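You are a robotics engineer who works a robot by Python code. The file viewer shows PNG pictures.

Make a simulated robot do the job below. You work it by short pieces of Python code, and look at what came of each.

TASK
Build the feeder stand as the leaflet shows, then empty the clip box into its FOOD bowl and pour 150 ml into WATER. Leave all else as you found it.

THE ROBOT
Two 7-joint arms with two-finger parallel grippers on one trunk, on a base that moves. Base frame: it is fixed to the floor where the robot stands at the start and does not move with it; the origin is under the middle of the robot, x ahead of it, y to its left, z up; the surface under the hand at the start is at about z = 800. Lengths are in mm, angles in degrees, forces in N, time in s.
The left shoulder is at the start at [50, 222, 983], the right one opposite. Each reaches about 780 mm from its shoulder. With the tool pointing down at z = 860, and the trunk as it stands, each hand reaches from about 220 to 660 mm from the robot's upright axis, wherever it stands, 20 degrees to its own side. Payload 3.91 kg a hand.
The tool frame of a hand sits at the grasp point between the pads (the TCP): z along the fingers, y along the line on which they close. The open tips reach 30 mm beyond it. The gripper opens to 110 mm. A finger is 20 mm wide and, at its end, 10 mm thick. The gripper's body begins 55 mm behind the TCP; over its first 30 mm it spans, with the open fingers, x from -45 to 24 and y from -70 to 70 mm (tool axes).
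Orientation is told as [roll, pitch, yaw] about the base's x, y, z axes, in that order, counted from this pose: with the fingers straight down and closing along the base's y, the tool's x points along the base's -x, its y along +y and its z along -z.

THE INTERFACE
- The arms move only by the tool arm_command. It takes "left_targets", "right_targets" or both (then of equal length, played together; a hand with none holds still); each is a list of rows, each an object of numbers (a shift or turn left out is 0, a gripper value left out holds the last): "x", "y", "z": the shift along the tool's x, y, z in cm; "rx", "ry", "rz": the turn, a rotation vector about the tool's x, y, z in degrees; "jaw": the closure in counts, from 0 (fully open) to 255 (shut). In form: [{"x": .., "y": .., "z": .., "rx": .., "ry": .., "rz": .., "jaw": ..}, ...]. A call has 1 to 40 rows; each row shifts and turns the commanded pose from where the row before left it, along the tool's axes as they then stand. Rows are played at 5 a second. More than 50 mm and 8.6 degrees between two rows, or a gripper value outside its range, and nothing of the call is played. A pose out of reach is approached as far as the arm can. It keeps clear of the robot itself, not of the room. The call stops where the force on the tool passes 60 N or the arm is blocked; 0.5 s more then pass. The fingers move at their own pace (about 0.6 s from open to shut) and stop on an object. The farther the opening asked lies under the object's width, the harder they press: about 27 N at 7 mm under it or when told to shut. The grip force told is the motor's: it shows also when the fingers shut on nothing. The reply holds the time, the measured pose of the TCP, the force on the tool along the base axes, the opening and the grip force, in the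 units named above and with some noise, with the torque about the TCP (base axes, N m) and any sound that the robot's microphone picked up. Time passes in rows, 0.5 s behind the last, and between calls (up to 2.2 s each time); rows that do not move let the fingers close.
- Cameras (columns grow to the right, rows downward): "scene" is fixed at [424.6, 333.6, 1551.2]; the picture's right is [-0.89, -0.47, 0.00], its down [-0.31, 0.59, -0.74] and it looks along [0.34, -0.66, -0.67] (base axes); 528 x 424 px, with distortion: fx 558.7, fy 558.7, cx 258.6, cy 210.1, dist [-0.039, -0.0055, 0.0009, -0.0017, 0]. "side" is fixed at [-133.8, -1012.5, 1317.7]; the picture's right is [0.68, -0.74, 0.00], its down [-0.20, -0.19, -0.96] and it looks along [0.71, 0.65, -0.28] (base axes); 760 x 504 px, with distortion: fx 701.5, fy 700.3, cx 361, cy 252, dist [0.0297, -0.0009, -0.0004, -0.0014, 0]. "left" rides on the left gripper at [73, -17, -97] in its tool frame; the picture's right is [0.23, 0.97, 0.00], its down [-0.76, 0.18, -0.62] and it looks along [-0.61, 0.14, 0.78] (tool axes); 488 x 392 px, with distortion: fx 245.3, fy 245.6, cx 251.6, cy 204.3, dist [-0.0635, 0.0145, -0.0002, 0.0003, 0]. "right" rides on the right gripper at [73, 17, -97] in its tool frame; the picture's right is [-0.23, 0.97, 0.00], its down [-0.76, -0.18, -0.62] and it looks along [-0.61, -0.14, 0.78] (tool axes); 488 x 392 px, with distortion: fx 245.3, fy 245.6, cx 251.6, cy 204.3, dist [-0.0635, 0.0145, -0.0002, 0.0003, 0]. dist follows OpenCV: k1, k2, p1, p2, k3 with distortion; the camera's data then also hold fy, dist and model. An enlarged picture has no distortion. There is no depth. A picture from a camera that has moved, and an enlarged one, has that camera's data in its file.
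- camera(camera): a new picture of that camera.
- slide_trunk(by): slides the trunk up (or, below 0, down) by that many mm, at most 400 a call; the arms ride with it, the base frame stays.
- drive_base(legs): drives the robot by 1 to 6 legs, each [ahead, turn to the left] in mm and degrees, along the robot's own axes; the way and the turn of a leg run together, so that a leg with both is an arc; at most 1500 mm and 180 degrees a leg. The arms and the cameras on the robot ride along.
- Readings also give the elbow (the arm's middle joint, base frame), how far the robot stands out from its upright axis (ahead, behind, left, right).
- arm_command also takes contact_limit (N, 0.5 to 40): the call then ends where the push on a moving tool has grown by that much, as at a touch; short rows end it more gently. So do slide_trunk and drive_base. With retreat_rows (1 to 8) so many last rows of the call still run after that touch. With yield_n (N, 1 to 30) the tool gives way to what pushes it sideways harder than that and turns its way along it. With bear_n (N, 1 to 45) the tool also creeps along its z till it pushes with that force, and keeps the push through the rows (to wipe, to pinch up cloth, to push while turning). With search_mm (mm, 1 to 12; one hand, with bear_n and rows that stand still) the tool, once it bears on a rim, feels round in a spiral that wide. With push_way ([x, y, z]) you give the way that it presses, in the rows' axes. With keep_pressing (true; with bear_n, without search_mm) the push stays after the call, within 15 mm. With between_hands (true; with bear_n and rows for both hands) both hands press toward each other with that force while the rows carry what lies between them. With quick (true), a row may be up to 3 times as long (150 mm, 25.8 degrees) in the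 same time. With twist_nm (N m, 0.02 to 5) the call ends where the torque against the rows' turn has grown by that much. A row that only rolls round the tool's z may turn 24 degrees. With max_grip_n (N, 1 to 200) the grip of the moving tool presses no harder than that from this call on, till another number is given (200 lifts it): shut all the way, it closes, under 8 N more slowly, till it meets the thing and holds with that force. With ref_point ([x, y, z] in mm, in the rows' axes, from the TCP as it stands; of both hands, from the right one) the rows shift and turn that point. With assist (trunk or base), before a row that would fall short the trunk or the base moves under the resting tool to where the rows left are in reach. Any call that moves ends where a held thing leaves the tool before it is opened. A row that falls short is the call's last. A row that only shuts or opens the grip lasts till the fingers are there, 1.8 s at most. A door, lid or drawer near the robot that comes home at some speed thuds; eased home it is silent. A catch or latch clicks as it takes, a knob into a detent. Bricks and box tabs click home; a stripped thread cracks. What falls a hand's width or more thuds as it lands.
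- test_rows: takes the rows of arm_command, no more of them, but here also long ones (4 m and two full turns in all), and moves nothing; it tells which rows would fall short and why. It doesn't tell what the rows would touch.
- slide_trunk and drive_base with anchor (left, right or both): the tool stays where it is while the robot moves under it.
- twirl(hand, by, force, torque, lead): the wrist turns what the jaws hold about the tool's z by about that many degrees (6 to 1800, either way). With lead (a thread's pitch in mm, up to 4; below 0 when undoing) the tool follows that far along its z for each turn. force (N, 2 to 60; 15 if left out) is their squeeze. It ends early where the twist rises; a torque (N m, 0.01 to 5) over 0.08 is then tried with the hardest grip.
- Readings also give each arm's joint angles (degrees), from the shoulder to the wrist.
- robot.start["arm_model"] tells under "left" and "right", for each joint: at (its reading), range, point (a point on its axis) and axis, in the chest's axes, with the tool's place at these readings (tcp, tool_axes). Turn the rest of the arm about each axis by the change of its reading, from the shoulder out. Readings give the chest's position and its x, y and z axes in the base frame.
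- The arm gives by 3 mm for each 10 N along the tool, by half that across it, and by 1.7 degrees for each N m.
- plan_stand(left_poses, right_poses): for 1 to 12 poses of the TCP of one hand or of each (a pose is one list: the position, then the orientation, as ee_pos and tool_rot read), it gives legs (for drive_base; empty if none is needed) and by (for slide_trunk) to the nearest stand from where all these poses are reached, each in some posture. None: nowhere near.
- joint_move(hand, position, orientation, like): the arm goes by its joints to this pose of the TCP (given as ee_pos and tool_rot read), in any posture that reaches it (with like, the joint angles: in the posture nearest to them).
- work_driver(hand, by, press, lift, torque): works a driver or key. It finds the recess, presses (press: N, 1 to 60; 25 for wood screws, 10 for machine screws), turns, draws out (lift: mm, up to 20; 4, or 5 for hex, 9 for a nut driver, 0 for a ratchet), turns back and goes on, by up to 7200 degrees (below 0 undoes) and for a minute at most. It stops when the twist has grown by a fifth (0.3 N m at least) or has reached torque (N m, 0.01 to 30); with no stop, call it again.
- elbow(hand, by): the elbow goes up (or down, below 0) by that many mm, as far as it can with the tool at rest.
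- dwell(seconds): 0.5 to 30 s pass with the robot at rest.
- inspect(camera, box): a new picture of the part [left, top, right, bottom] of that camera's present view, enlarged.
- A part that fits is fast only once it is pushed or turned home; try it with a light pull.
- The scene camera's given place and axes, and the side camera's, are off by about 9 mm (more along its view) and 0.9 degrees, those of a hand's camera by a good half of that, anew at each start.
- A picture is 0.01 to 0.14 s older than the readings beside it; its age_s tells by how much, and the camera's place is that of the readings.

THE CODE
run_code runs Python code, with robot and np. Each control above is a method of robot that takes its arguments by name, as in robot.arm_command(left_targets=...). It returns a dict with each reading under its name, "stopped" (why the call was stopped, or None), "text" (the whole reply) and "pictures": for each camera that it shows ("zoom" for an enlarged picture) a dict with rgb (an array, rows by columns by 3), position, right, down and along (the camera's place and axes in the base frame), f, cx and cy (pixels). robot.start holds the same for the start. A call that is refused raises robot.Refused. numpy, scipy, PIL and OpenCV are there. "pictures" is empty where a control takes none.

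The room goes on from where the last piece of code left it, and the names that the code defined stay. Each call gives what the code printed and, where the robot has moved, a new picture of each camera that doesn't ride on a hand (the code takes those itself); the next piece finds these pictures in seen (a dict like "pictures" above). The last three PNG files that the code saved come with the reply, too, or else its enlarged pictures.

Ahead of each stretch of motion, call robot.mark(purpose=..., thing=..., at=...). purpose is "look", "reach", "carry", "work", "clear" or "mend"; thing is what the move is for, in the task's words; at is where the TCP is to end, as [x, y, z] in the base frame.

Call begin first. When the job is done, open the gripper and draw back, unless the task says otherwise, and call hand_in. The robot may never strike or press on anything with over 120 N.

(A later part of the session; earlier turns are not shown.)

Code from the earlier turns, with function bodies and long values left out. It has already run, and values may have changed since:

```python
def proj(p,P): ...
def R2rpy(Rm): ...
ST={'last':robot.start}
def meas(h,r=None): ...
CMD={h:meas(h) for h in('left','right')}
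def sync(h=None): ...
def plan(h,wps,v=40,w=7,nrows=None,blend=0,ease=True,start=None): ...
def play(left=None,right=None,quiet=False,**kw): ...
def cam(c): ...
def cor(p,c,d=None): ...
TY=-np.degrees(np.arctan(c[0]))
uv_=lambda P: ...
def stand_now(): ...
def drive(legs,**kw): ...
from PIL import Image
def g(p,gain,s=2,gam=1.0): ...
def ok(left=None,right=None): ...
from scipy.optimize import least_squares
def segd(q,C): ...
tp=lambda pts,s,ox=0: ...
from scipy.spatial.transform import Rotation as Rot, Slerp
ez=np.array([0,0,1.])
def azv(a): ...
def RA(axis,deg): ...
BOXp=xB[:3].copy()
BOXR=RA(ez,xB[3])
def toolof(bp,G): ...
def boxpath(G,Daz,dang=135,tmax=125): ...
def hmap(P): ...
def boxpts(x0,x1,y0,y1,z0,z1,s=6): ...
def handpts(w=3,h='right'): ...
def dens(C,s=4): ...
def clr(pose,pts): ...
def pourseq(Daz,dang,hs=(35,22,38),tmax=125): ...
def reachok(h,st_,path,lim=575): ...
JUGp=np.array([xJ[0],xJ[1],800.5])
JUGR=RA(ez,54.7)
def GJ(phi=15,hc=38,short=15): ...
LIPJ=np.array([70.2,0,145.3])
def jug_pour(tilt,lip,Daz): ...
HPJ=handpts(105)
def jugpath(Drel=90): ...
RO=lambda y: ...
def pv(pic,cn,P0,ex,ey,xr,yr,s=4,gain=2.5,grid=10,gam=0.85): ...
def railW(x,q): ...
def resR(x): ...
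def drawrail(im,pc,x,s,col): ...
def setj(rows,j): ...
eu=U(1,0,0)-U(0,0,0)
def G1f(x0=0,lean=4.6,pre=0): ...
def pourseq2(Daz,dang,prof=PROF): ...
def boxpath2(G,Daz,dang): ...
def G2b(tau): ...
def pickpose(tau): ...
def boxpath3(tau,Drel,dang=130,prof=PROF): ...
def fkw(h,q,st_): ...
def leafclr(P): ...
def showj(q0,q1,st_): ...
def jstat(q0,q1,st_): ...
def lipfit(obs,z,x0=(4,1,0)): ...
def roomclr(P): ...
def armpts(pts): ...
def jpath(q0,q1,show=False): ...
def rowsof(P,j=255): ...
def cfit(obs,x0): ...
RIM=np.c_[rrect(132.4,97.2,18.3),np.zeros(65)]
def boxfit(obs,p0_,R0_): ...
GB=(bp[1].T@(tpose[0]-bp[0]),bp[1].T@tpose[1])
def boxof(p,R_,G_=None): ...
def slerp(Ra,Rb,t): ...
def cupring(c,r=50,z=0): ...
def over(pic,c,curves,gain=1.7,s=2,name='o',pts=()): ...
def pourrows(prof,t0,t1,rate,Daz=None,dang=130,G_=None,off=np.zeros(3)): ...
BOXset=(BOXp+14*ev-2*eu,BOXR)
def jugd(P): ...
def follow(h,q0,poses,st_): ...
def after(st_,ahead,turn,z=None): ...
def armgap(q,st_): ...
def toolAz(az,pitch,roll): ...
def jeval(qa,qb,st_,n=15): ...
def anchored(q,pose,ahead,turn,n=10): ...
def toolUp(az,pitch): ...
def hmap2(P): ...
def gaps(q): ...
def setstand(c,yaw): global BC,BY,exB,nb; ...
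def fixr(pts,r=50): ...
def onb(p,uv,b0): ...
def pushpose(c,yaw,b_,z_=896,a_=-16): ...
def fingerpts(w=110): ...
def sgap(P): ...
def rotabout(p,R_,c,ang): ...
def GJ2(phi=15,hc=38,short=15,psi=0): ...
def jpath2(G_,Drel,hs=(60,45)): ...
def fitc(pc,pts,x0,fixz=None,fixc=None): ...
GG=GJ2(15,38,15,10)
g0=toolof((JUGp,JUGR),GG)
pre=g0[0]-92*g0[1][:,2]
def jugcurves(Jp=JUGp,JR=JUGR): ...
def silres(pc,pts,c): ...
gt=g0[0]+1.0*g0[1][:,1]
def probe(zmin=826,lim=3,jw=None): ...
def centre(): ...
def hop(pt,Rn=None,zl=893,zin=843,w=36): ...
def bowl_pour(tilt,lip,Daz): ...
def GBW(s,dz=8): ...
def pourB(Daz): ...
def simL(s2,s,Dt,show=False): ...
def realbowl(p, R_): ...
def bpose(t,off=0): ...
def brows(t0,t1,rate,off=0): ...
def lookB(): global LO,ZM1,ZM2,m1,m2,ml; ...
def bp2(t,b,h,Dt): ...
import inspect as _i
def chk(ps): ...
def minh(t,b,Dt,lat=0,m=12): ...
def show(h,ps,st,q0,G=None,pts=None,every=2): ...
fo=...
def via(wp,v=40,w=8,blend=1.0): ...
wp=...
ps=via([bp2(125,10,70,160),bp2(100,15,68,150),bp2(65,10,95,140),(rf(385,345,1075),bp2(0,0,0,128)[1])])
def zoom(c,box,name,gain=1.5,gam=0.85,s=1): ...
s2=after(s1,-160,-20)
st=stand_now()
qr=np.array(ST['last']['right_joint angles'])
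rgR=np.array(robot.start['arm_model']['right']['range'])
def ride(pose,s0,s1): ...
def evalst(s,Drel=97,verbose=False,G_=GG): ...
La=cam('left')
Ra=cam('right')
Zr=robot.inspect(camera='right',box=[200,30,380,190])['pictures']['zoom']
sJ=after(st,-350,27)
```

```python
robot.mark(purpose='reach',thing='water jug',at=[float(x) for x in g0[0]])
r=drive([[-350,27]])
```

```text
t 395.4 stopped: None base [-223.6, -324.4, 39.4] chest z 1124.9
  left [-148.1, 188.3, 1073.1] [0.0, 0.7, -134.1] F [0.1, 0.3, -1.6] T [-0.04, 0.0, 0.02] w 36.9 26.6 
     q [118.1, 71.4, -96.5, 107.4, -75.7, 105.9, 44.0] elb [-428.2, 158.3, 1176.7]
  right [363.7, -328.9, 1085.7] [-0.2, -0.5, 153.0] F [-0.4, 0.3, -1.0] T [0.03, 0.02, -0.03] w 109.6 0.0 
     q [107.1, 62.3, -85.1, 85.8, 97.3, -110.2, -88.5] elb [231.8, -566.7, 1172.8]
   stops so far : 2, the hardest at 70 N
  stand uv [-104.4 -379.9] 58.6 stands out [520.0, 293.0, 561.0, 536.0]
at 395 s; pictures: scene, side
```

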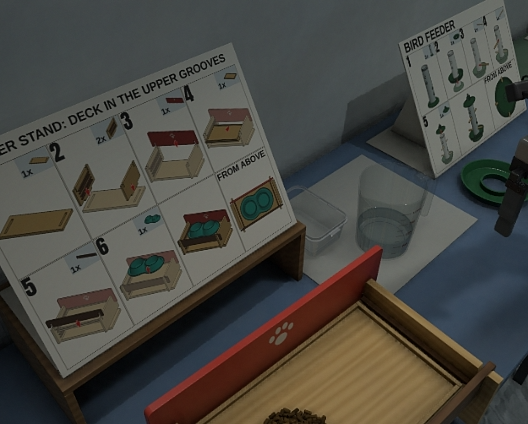

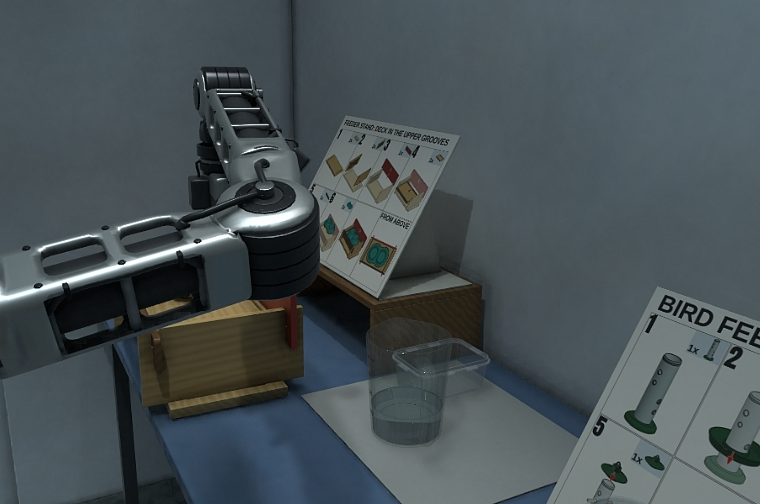

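```python
sync(); st=stand_now(); qr=np.array(ST['last']['right_joint angles'])
g0=toolof((JUGp,JUGR),GG); print(uv_(g0[0]),R2rpy(g0[1]),(gt[0]-g0[0])@g0[1])
pre=(gt[0]-92*gt[1][:,2],gt[1])
wp=[(pre[0]+[0,0,60]-35*pre[1][:,2],slerp(CMD['right'][1],pre[1],0.9) if False else pre[1],0),(pre[0],pre[1],0)]
ps=plan('right',wp,v=36,w=7.5,blend=1.2)
fo=follow('right',qr,[p[:2] for p in ps],st)
for i,(p,(q,ap)) in enumerate(zip(ps,fo)):
    P=p[0]+HPJ@p[1].T
    print(i,uv_(p[0]).round(0),q.round(0),'jug',round(jugd(P)),'low',round((P[:,2]-hmap(P)).min()),roomclr(armpts(ap)))
ok(right=ps)
```

```text
[ 673.2 -231.7  842.4] [  0.   75.  154.7] [-384.3 -903.4 -339.6]
Traceback (most recent call last):
  File "code269", line 3, in <module>
    pre=(gt[0]-92*gt[1][:,2],gt[1])
                  ~~~~~^^^^^
IndexError: invalid index to scalar variable.
at 395 s; pictures: none, as the robot has not moved
```

```python
gt=(g0[0]+1.0*g0[1][:,1],g0[1])
pre=(gt[0]-92*gt[1][:,2],gt[1])
wp=[(pre[0]+[0,0,60]-35*pre[1][:,2],pre[1],0),(pre[0],pre[1],0)]
ps=plan('right',wp,v=36,w=7.5,blend=1.2)
fo=follow('right',qr,[p[:2] for p in ps],st)
for i,(p,(q,ap)) in enumerate(zip(ps,fo)):
    P=p[0]+HPJ@p[1].T
    print(i,uv_(p[0]).round(0),q.round(0),'jug',round(jugd(P)),'low',round((P[:,2]-hmap(P)).min()),roomclr(armpts(ap)))
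ok(right=ps)
```

```text
0 [ 457. -192. 1078.] [ 107.   63.  -86.   89.   94. -109.  -88.] jug 196 low 247 [456, 999, 999, 259, 513]
1 [ 466. -195. 1063.] [ 106.   64.  -88.   93.   87. -107.  -87.] jug 178 low 232 [470, 999, 999, 259, 510]
2 [ 476. -198. 1049.] [ 105.   66.  -90.   98.   80. -105.  -85.] jug 161 low 217 [484, 999, 999, 259, 508]
3 [ 486. -201. 1034.] [ 104.   67.  -93.  102.   72. -103.  -84.] jug 144 low 202 [489, 999, 999, 259, 505]
4 [ 495. -204. 1020.] [ 103.   67.  -95.  105.   64. -101.  -81.] jug 129 low 189 [489, 999, 999, 259, 502]
5 [ 505. -206. 1005.] [ 101.   68.  -98.  108.   56. -100.  -78.] jug 114 low 175 [488, 999, 999, 259, 499]
6 [ 514. -209.  991.] [  99.   68. -101.  110.   47.  -99.  -75.] jug 100 low 163 [488, 999, 999, 259, 496]
7 [ 524. -212.  976.] [  96.   67. -105.  110.   38.  -99.  -72.] jug 87 low 150 [487, 999, 999, 239, 492]
8 [ 533. -215.  962.] [  93.   66. -108.  110.   29.  -99.  -68.] jug 75 low 139 [487, 999, 999, 204, 461]
9 [ 543. -217.  947.] [  90.   65. -112.  108.   20.  -99.  -64.] jug 66 low 124 [487, 999, 999, 167, 455]
10 [ 555. -220.  926.] [  87.   63. -115.  104.   13.  -99.  -59.] jug 56 low 97 [487, 999, 999, 126, 448]
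11 [ 569. -222.  899.] [  84.   61. -116.   99.   12.  -95.  -56.] jug 45 low 70 [487, 999, 999, 100, 441]
12 [ 580. -223.  876.] [  81.   59. -117.   94.   11.  -92.  -54.] jug 37 low 46 [488, 999, 999, 76, 443]
13 [ 585. -223.  866.] [  80.   59. -117.   92.   11.  -91.  -53.] jug 34 low 37 [489, 999, 999, 67, 442]
every row is in reach
at 395 s; pictures: scene, side
```

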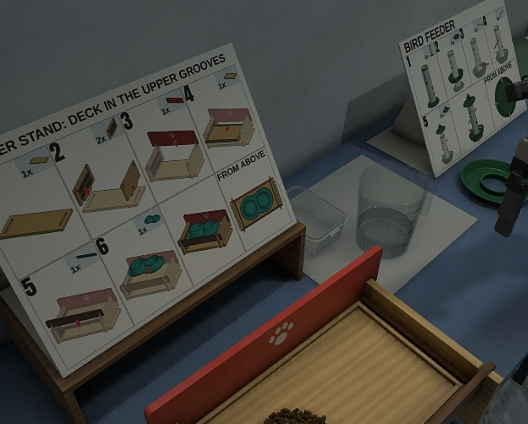

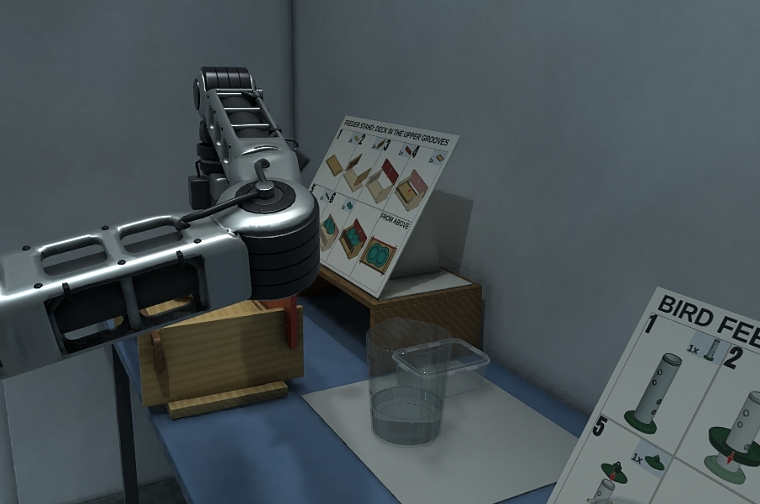

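```python
robot.mark(purpose='reach',thing='water jug',at=[float(x) for x in gt[0]])
r=play(right=ps)
p,R_=meas('right'); print('err in tool axes',((p-pre[0])@pre[1]).round(1),np.degrees(Rot.from_matrix(pre[1].T@R_).as_rotvec()).round(2))
Rj=cam('right'); over(Rj,'right',jugcurves(),gain=1.6,s=2,name='o1')
```

```text
t 398.5 stopped: None base [-224.1, -324.8, 39.4] chest z 1128.1
  right [477.5, -403.3, 866.2] [-0.9, 75.2, 153.9] F [0.2, 0.4, 0.0] T [-0.02, 0.01, 0.02] w 109.6 0.0 
     q [77.3, 58.4, -114.5, 90.8, 10.0, -90.5, -53.3] elb [236.4, -548.4, 1083.9]
   right joints allow a turn about the tool's z of : [310.0, -130.0]
   stops so far : 2, the hardest at 70 N
err in tool axes [-0.3  0.6 -1.1] [0.1 0.2 0.2]
at 399 s; pictures: scene, side, o1.png
```

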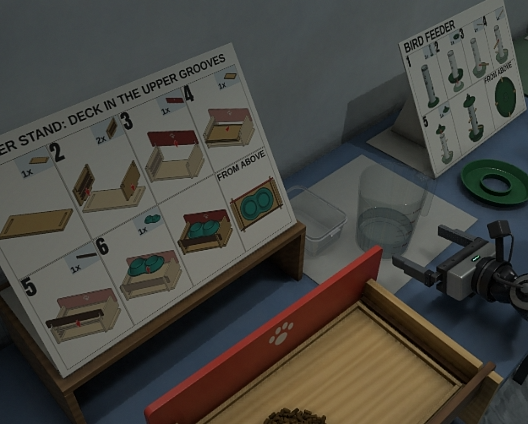

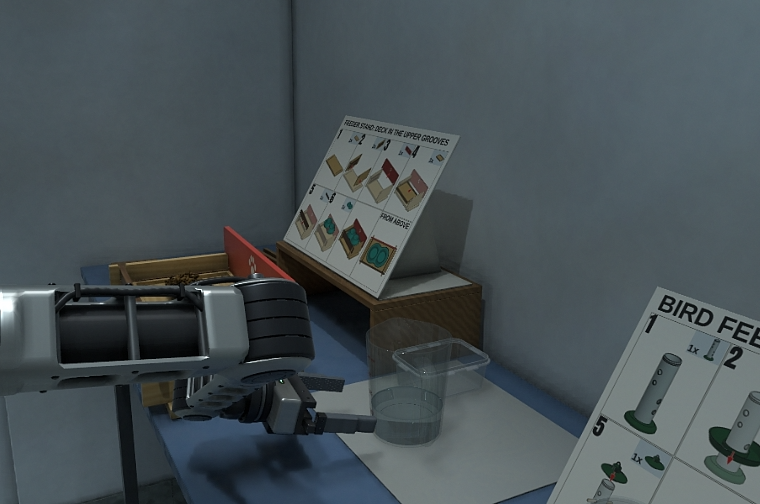

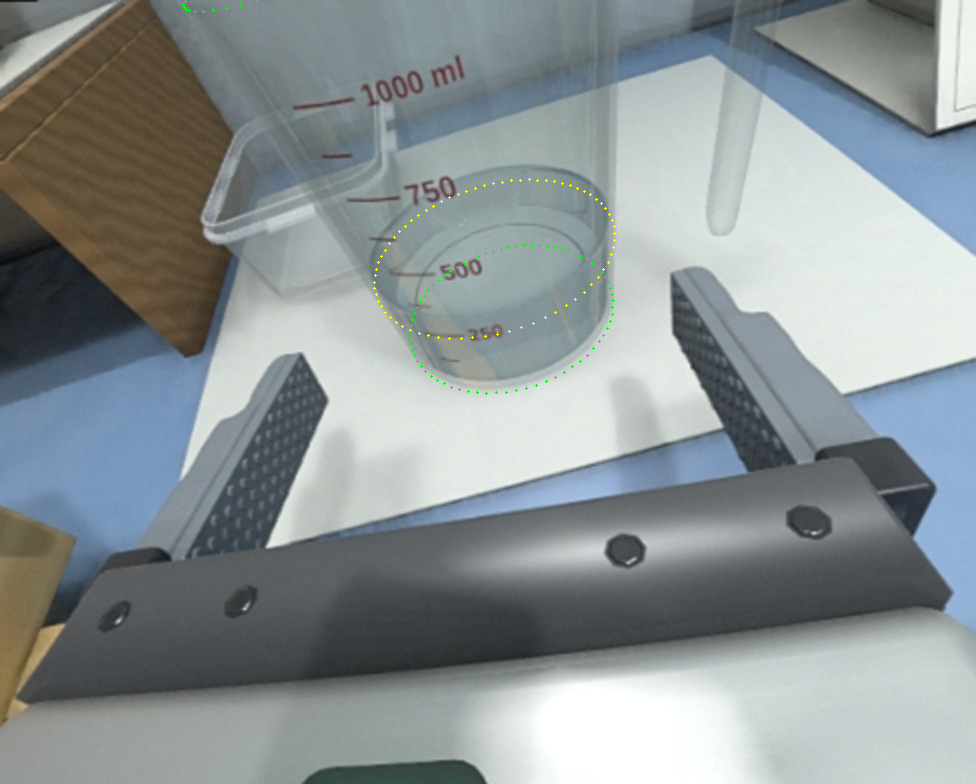

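```python
Zr=robot.inspect(camera='right',box=[170,70,330,200])['pictures']['zoom']
pc=over(Zr,'right',jugcurves(),gain=1.6,s=2,name='o1')
P=gt[0]+HPJ@gt[1].T
for nm,m in (('fingers',HPJ[:,2]>-50),('body',(HPJ[:,2]<=-50)&(HPJ[:,0]<30)),('camera',HPJ[:,0]>=30)):
    print(nm,round(jugd(P[m]),1),'low',round(P[m][:,2].min()-800))
print('F',robot.dwell.__doc__ and '')
```

```text
fingers -1.5 low 25
body 6.3 low 13
camera 9.8 low 104
F None
at 399 s; pictures: o1.png
```

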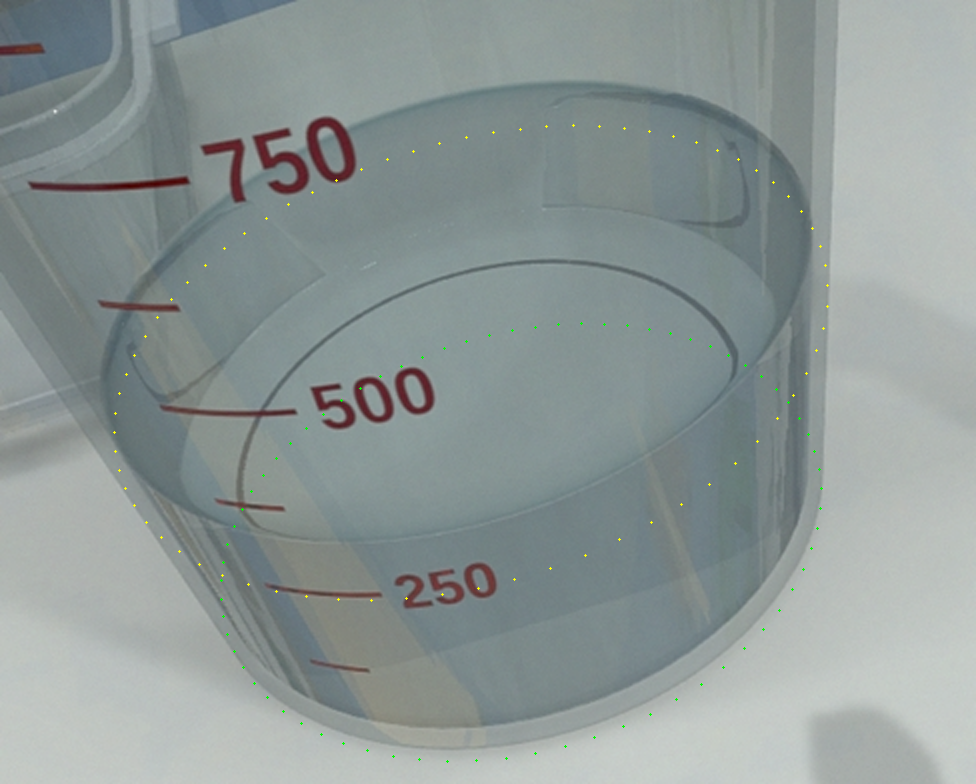

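```python
sync('right')
gt=(g0[0]+0.5*g0[1][:,1],g0[1])
ps=plan('right',[(gt[0]-70*gt[1][:,2],gt[1],0),(gt[0],gt[1],0)],v=18,w=5)
r=play(right=ps,contact_limit=6)
p,R_=meas('right'); print('err in tool axes',((p-gt[0])@gt[1]).round(1),np.degrees(Rot.from_matrix(gt[1].T@R_).as_rotvec()).round(2))
Rj=cam('right'); over(Rj,'right',jugcurves(),gain=1.6,s=2,name='o1')
Zq=robot.inspect(camera='scene',box=[330,150,480,290])['pictures']['zoom']; over(Zq,'scene',jugcurves(),gain=1.6,s=2,name='o2')
```

```text
t 402.6 stopped: None base [-224.1, -324.7, 39.4] chest z 1126.2
  right [559.3, -440.0, 843.5] [0.8, 74.7, 155.5] F [-0.1, 1.1, 0.0] T [0.02, -0.03, 0.05] w 109.6 0.5 
     q [75.3, 54.9, -116.0, 68.1, 11.5, -71.0, -54.2] elb [239.9, -530.2, 1069.4]
   right joints allow a turn about the tool's z of : [300.0, -130.0]
   stops so far : 2, the hardest at 70 N
err in tool axes [ 1.  -0.7 -0.6] [-0.  -0.3 -0.2]
at 403 s; pictures: scene, side, o1.png, o2.png
```

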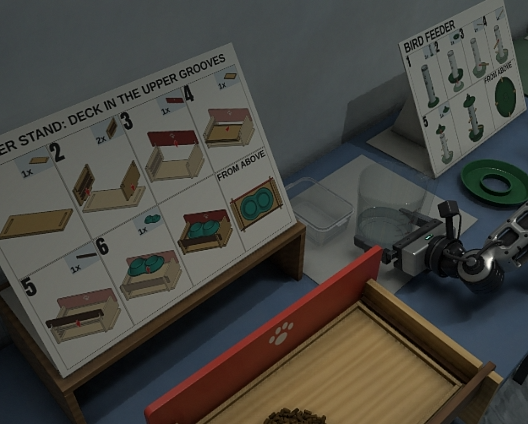

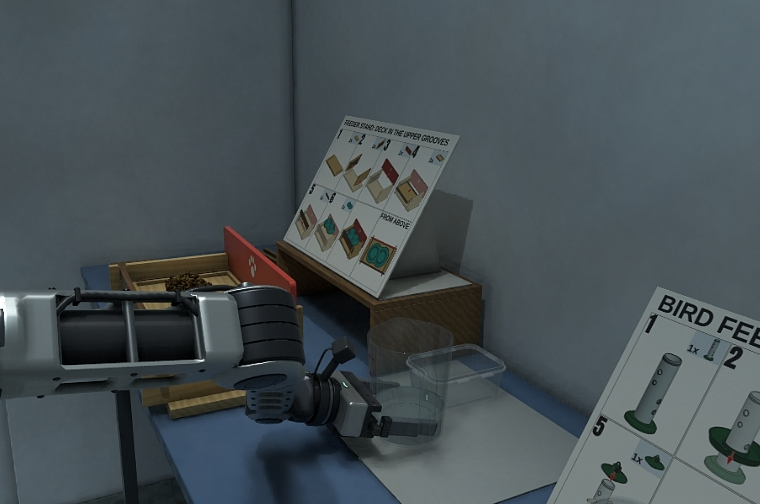

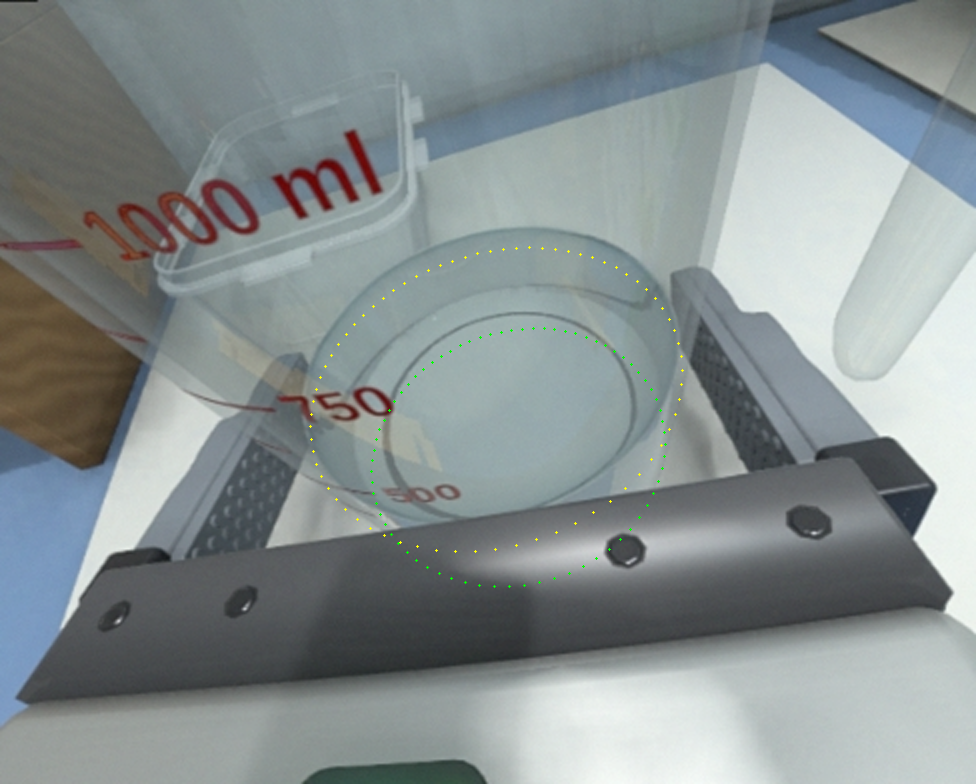

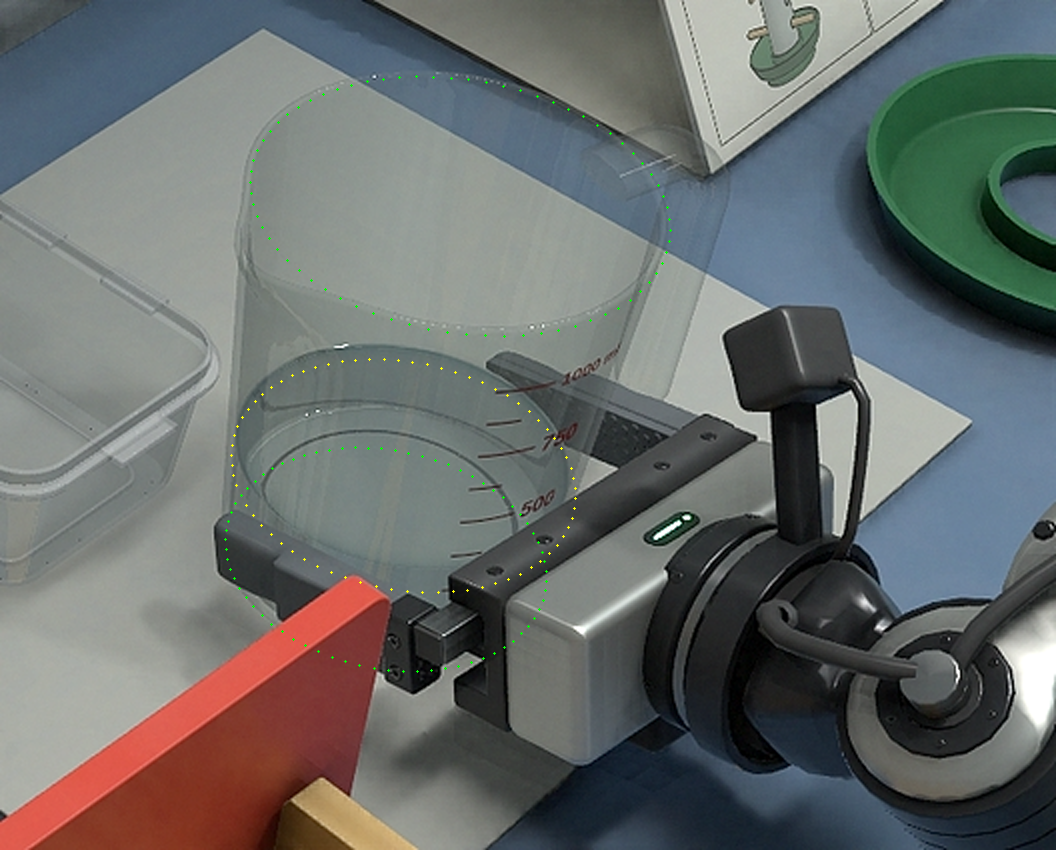

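```python
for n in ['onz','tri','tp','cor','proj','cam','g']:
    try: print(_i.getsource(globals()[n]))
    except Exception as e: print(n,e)
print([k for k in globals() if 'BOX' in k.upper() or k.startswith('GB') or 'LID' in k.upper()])
Zs1=zoom('side',[350,310,520,455],'z1',s=2)
Zc1=zoom('scene',[270,160,410,280],'z2',s=2)
Zt=Ra; Image.fromarray(g(Ra,1.6,3,0.8)[0:700,200:1200]).save('/tmp/z3.png')
```

```text
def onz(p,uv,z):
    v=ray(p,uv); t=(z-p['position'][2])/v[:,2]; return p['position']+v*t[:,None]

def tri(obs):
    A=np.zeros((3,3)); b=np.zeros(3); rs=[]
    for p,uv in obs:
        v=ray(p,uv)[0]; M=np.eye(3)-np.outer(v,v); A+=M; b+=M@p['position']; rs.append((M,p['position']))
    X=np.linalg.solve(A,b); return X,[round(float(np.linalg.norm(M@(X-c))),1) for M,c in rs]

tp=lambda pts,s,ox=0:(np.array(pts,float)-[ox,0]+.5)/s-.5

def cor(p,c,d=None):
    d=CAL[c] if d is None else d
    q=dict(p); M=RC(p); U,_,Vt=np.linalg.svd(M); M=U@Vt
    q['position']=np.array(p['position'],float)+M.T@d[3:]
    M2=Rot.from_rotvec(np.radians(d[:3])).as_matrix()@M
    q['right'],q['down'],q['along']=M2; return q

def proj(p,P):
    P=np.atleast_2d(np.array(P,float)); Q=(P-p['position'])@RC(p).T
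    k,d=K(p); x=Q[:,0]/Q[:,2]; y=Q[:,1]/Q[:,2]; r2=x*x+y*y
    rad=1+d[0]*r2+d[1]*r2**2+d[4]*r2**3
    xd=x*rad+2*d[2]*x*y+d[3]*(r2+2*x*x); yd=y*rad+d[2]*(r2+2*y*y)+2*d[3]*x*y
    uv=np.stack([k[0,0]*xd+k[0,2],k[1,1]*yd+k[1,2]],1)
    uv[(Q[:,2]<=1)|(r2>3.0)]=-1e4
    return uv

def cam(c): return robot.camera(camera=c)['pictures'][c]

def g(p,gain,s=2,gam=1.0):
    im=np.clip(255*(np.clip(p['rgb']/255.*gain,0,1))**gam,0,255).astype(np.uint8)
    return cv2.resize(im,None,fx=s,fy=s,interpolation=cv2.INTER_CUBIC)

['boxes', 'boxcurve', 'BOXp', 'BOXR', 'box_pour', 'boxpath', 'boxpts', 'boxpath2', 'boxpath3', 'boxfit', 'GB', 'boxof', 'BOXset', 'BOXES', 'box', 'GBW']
at 403 s; pictures: z1.png, z2.png, z3.png
```

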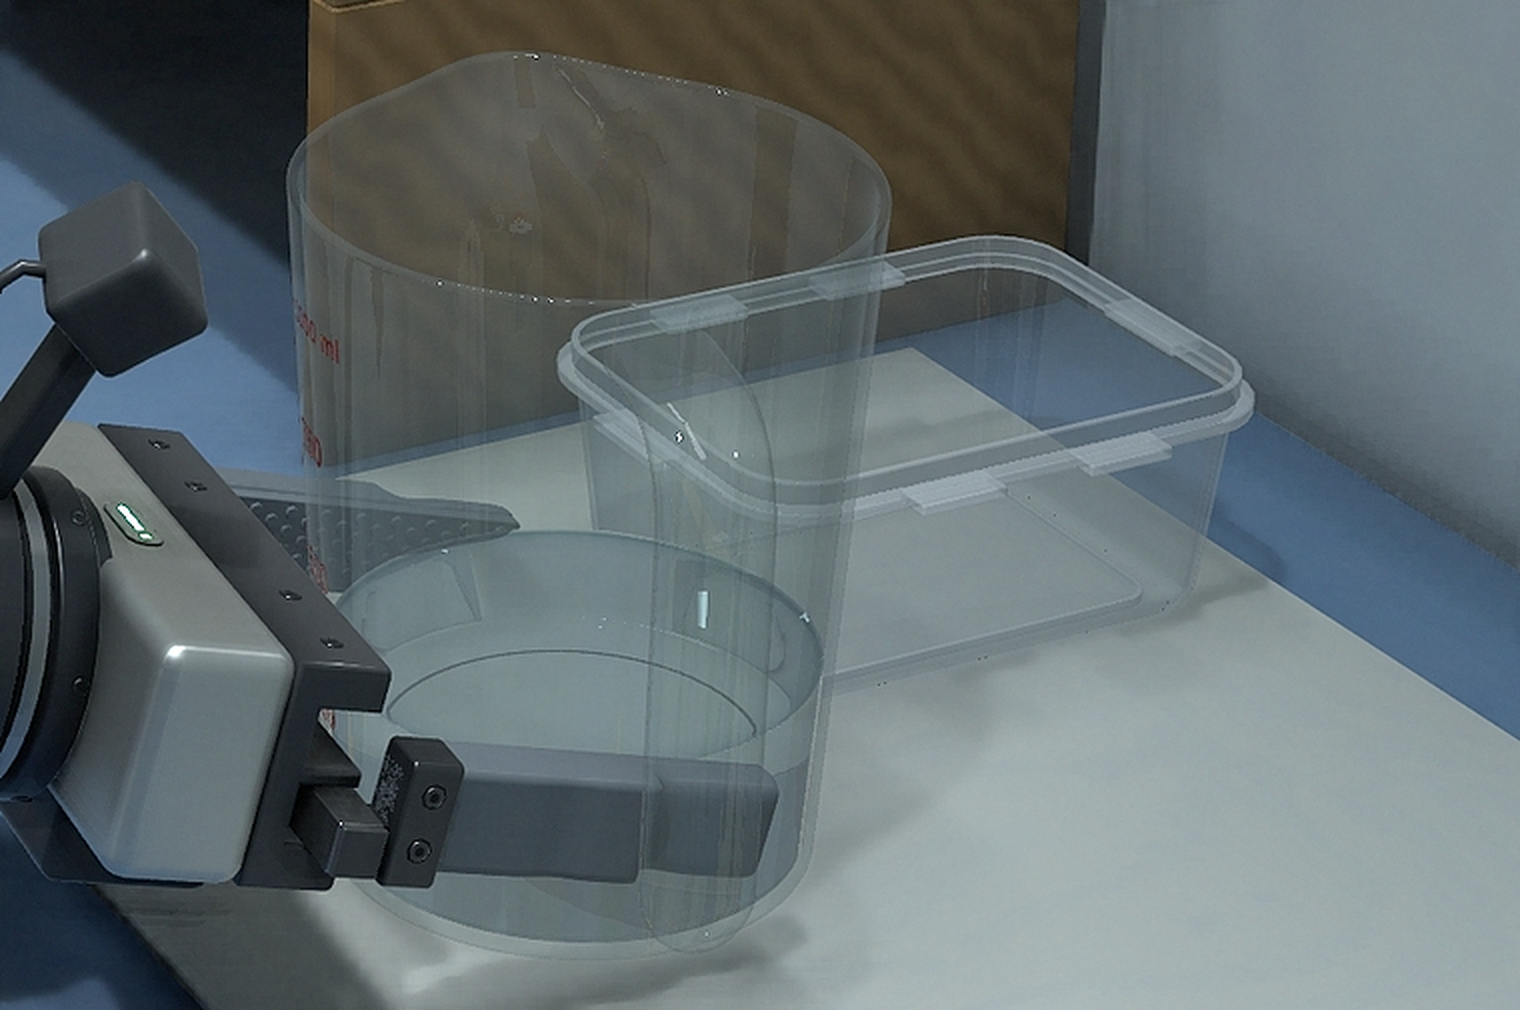

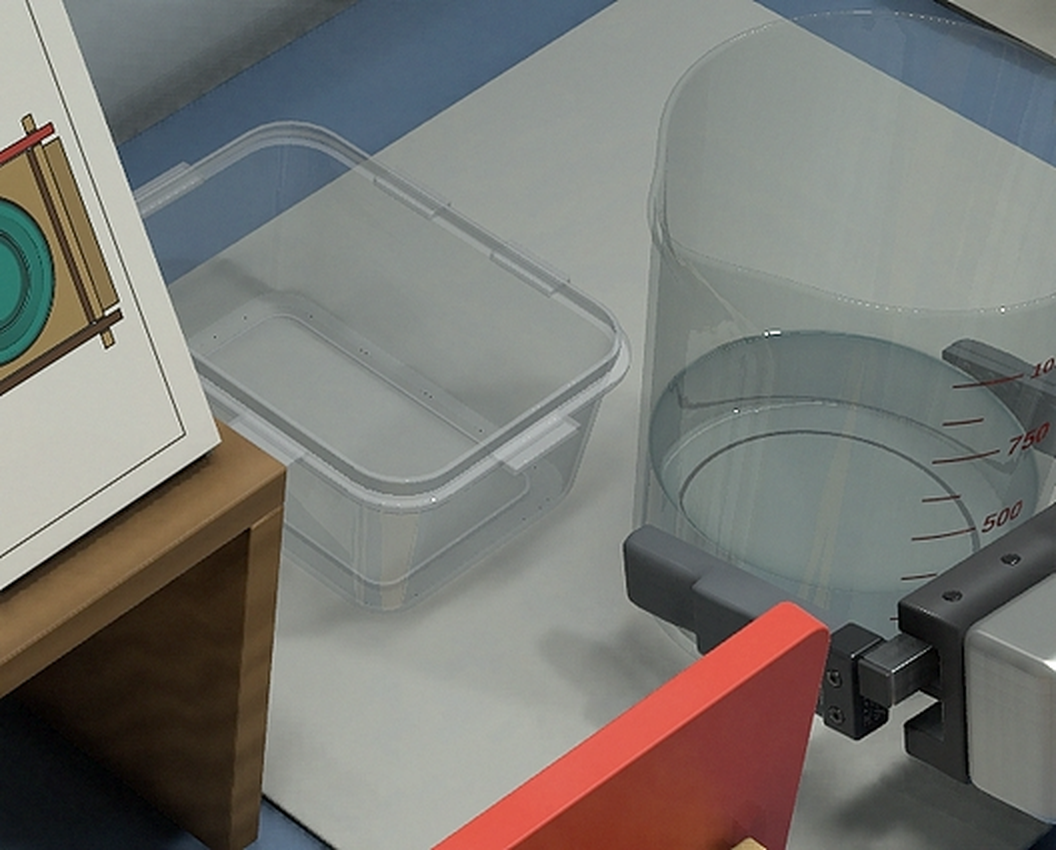

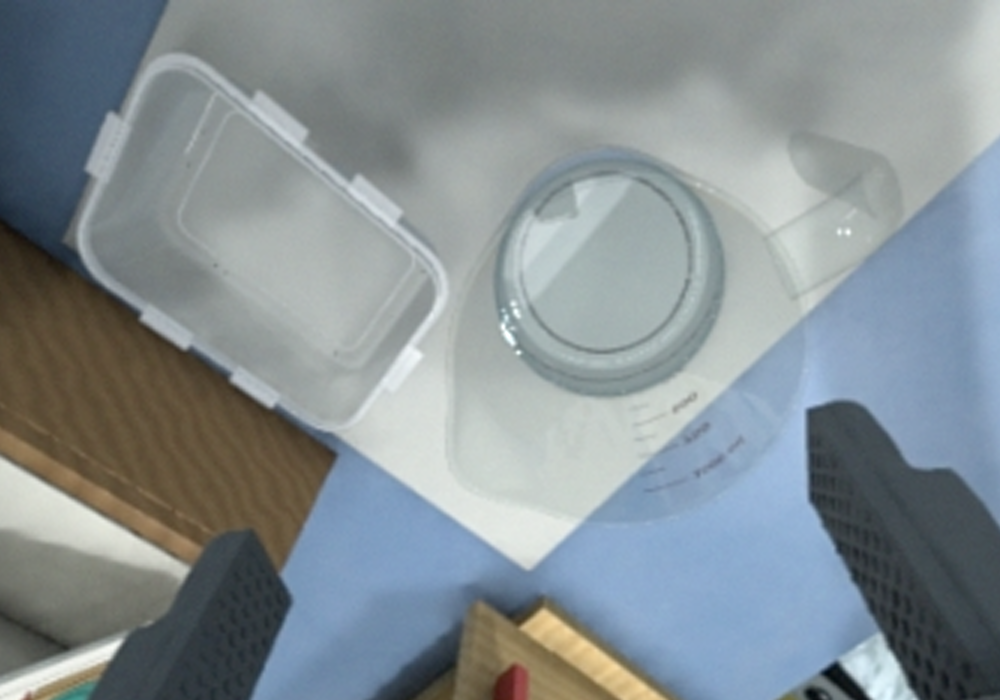

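```python
print(uv_(BOXp),np.degrees(np.arctan2(BOXR[1,0],BOXR[0,0]))-TY,BOXset,GB)
p,R_=meas('right')
for y in (-65,-55,55,65): print(y,uv_(p+R_@[0,y,30]).round(1))
```

```text
[ 807.6 -170.9  858.4] 7.2273063647578475 (array([ 709.2, -413.2,  858.4]), array([[ 1. ,  0.2,  0. ],
       [-0.2,  1. ,  0. ],
       [ 0. ,  0. ,  1. ]])) (array([68. , -6. ,  4.1]), array([[-0.1, -1. , -0.1],
       [-0.7,  0. ,  0.7],
       [-0.7,  0.1, -0.7]]))
-65 [ 708.6 -170.   835.3]
-55 [ 707.5 -179.9  835.4]
55 [ 695.9 -289.3  835.8]
65 [ 694.8 -299.2  835.8]
at 403 s; pictures: none, as the robot has not moved
```

```python
print(RIM.min(0),RIM.max(0))
pa=cor(Ra,'right')
before=(np.array([[175,62],[230,92],[330,165],[420,245],[441,290],[410,340],[355,415],[325,422],[230,367],[130,300],[85,250],[95,195],[140,90]],float)+[200,0]+.5)/3-.5
(pb,Rb),e=boxfit([(pa,before)],BOXset[0],BOXset[1]); print('before(free)',uv_(pb).round(1),(R2rpy(Rb@np.diag([-1,1,-1]))),e)
def boxfit2(obs,p0_,R0_):
    def pose(x): return p0_+[x[0],x[1],0],RA(ez,x[2])@R0_
    def res(x):
        p,R_=pose(x); C=p+RIM@R_.T; o=[]
        for pc,pts in obs:
            cc=proj(pc,C); sc=np.linalg.norm(np.array(pc['position'])-p)/pc['f']; o+=[segd(q,cc)*sc for q in pts]
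        return np.array(o)
    s=least_squares(res,np.zeros(3)); return pose(s.x),np.sqrt(np.mean(s.fun**2))
yaw=lambda R_:round(np.degrees(np.arctan2(R_[1,0],R_[0,0]))-TY,1)
(pb,Rb),e=boxfit2([(pa,before)],BOXset[0],BOXset[1]); print('before',uv_(pb).round(1),yaw(Rb),e)
now_c=tp([[285,123],[230,143],[345,147],[450,210],[590,295],[617,335],[595,370],[500,440],[410,482],[360,475],[270,420]],2)
now_s=tp([[575,335],[620,308],[800,270],[990,237],[1060,255],[1200,340],[1240,375],[1200,400],[1000,445],[800,485],[720,465],[620,390]],2)
(pn,Rn),e=boxfit2([(cor(Zc1,'scene'),now_c),(cor(Zs1,'side'),now_s)],pb+25*eu,Rb); print('now',uv_(pn).round(1),yaw(Rn),e)
(pn2,Rn2),e=boxfit([(cor(Zc1,'scene'),now_c),(cor(Zs1,'side'),now_s)],pn,Rn); print('now free',uv_(pn2).round(1),Rn2[:,2].round(3),e)
print('orig',uv_(BOXp).round(1),yaw(BOXR),'dist',np.linalg.norm(pn-BOXp).round(1))
for nm,(p_,R_) in (('before',(pb,Rb)),('now',(pn,Rn))):
    C=p_+RIM@R_.T; print(nm,'min u',uv_(C[np.argmin(C@eu)]).round(0))
over(Zc1,'scene',[(pn+RIM@Rn.T,(0,255,0)),(pb+RIM@Rb.T,(255,0,0)),(BOXp+RIM@BOXR.T,(0,0,255))],name='o1')
```

```text
[-66.2 -48.6   0. ] [66.2 48.6  0. ]
before(free) [ 806.  -145.3  852.6] [  2.7  -1.  -17.4] 0.7600141966345867
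before [ 805.3 -147.2  858.4] 2.2 1.227130564651205
now [ 812.9 -173.   858.4] -0.3 0.8113629529834148
now free [ 813.3 -172.9  857.9] [0. 0. 1.] 0.7537890457561335
orig [ 807.6 -170.9  858.4] 7.2 dist 5.7
before min u [ 738. -119.  858.]
now min u [ 747. -203.  858.]
at 403 s; pictures: o1.png
```

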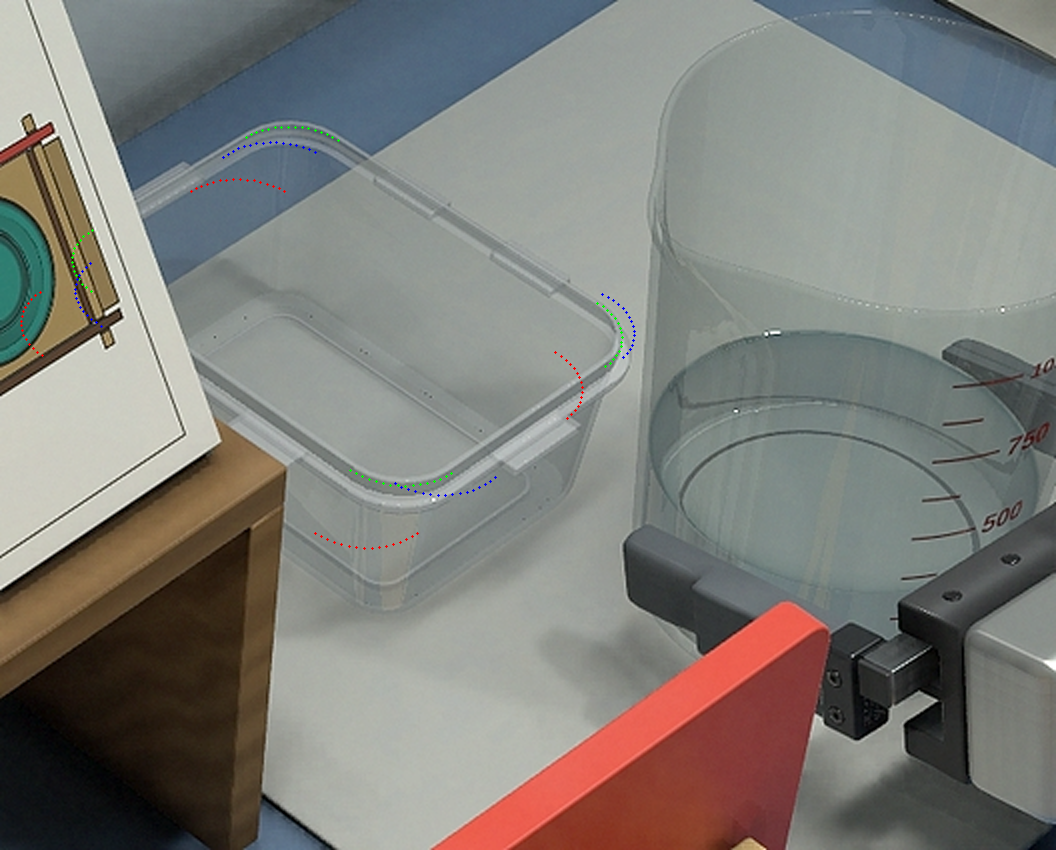

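```python
sync('right'); p,R_=CMD['right']
robot.mark(purpose='reach',thing='water jug',at=[float(x) for x in p])
r=play(right=[(p,R_,255)]); print(r['text'])
Rj=cam('right'); over(Rj,'right',jugcurves(),gain=1.6,s=2,name='o1')
Zq=robot.inspect(camera='scene',box=[280,150,480,290])['pictures']['zoom']; over(Zq,'scene',jugcurves()+[(pn+RIM@Rn.T,(255,0,0))],gain=1.6,s=2,name='o2')
Zs2=robot.inspect(camera='side',box=[340,310,520,455])['pictures']['zoom']; over(Zs2,'side',jugcurves()+[(pn+RIM@Rn.T,(255,0,0))],gain=1.6,s=2,name='o3')
```

```text
t 403.6 stopped: None base [-224.1, -324.8, 39.4] chest z 1126.2
  right [559.3, -440.4, 843.4] [0.8, 74.8, 155.4] F [1.1, 2.1, 0.2] T [0.04, -0.04, 0.13] w 108.0 27.4 
     q [75.2, 54.9, -115.9, 68.1, 11.6, -71.1, -54.3] elb [239.9, -530.2, 1069.4]
   left_mean force : [-0.15, -0.17, -1.01]
   right_mean force : [0.72, 1.99, 0.17]
   right joints allow a turn about the tool's z of : [300.0, -130.0]
   stops so far : 2, the hardest at 70 N
clock: 403.6
left_ee_pos: [-149.7, 187.7, 1072.5]
left_tool_rot: [0.1, 0.7, -134.0]
left_force: [-0.2, 0.0, -2.0]
left_mean force: [-0.15, -0.17, -1.01]
left_wrist_torque: [-0.01, 0.01, 0.03]
left_grip_width: 36.9
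left_gripper_force: 26.1
left_joint angles: [118.1, 71.4, -96.5, 107.4, -75.6, 105.9, 44.0]
left_elbow: [-422.9, 158.6, 1177.5]
right_ee_pos: [559.3, -440.4, 843.4]
right_tool_rot: [0.8, 74.8, 155.4]
right_force: [1.1, 2.1, 0.2]
right_mean force: [0.72, 1.99, 0.17]
right_wrist_torque: [0.04, -0.04, 0.13]
right_grip_width: 108.0
right_gripper_force: 27.4
right_joint angles: [75.2, 54.9, -115.9, 68.1, 11.6, -71.1, -54.3]
right_elbow: [239.9, -530.2, 1069.4]
right joints allow a turn about the tool's z of: [300.0, -130.0]
trunk travel left (down, up): [-368.0, 115.0]
robot x, y, heading: [-224.1, -324.8, 39.4]
stands out: [603.0, 293.0, 561.0, 645.0]
chest position: [-225.7, -323.0, 1126.2]
chest axes: [[0.7727, 0.6348, -0.0003], [-0.6348, 0.7727, -0.0002], [0.0001, 0.0003, 1.0]]
stops so far: 2, the hardest at 70 N
at 404 s; pictures: scene, side, o1.png, o2.png, o3.png
```

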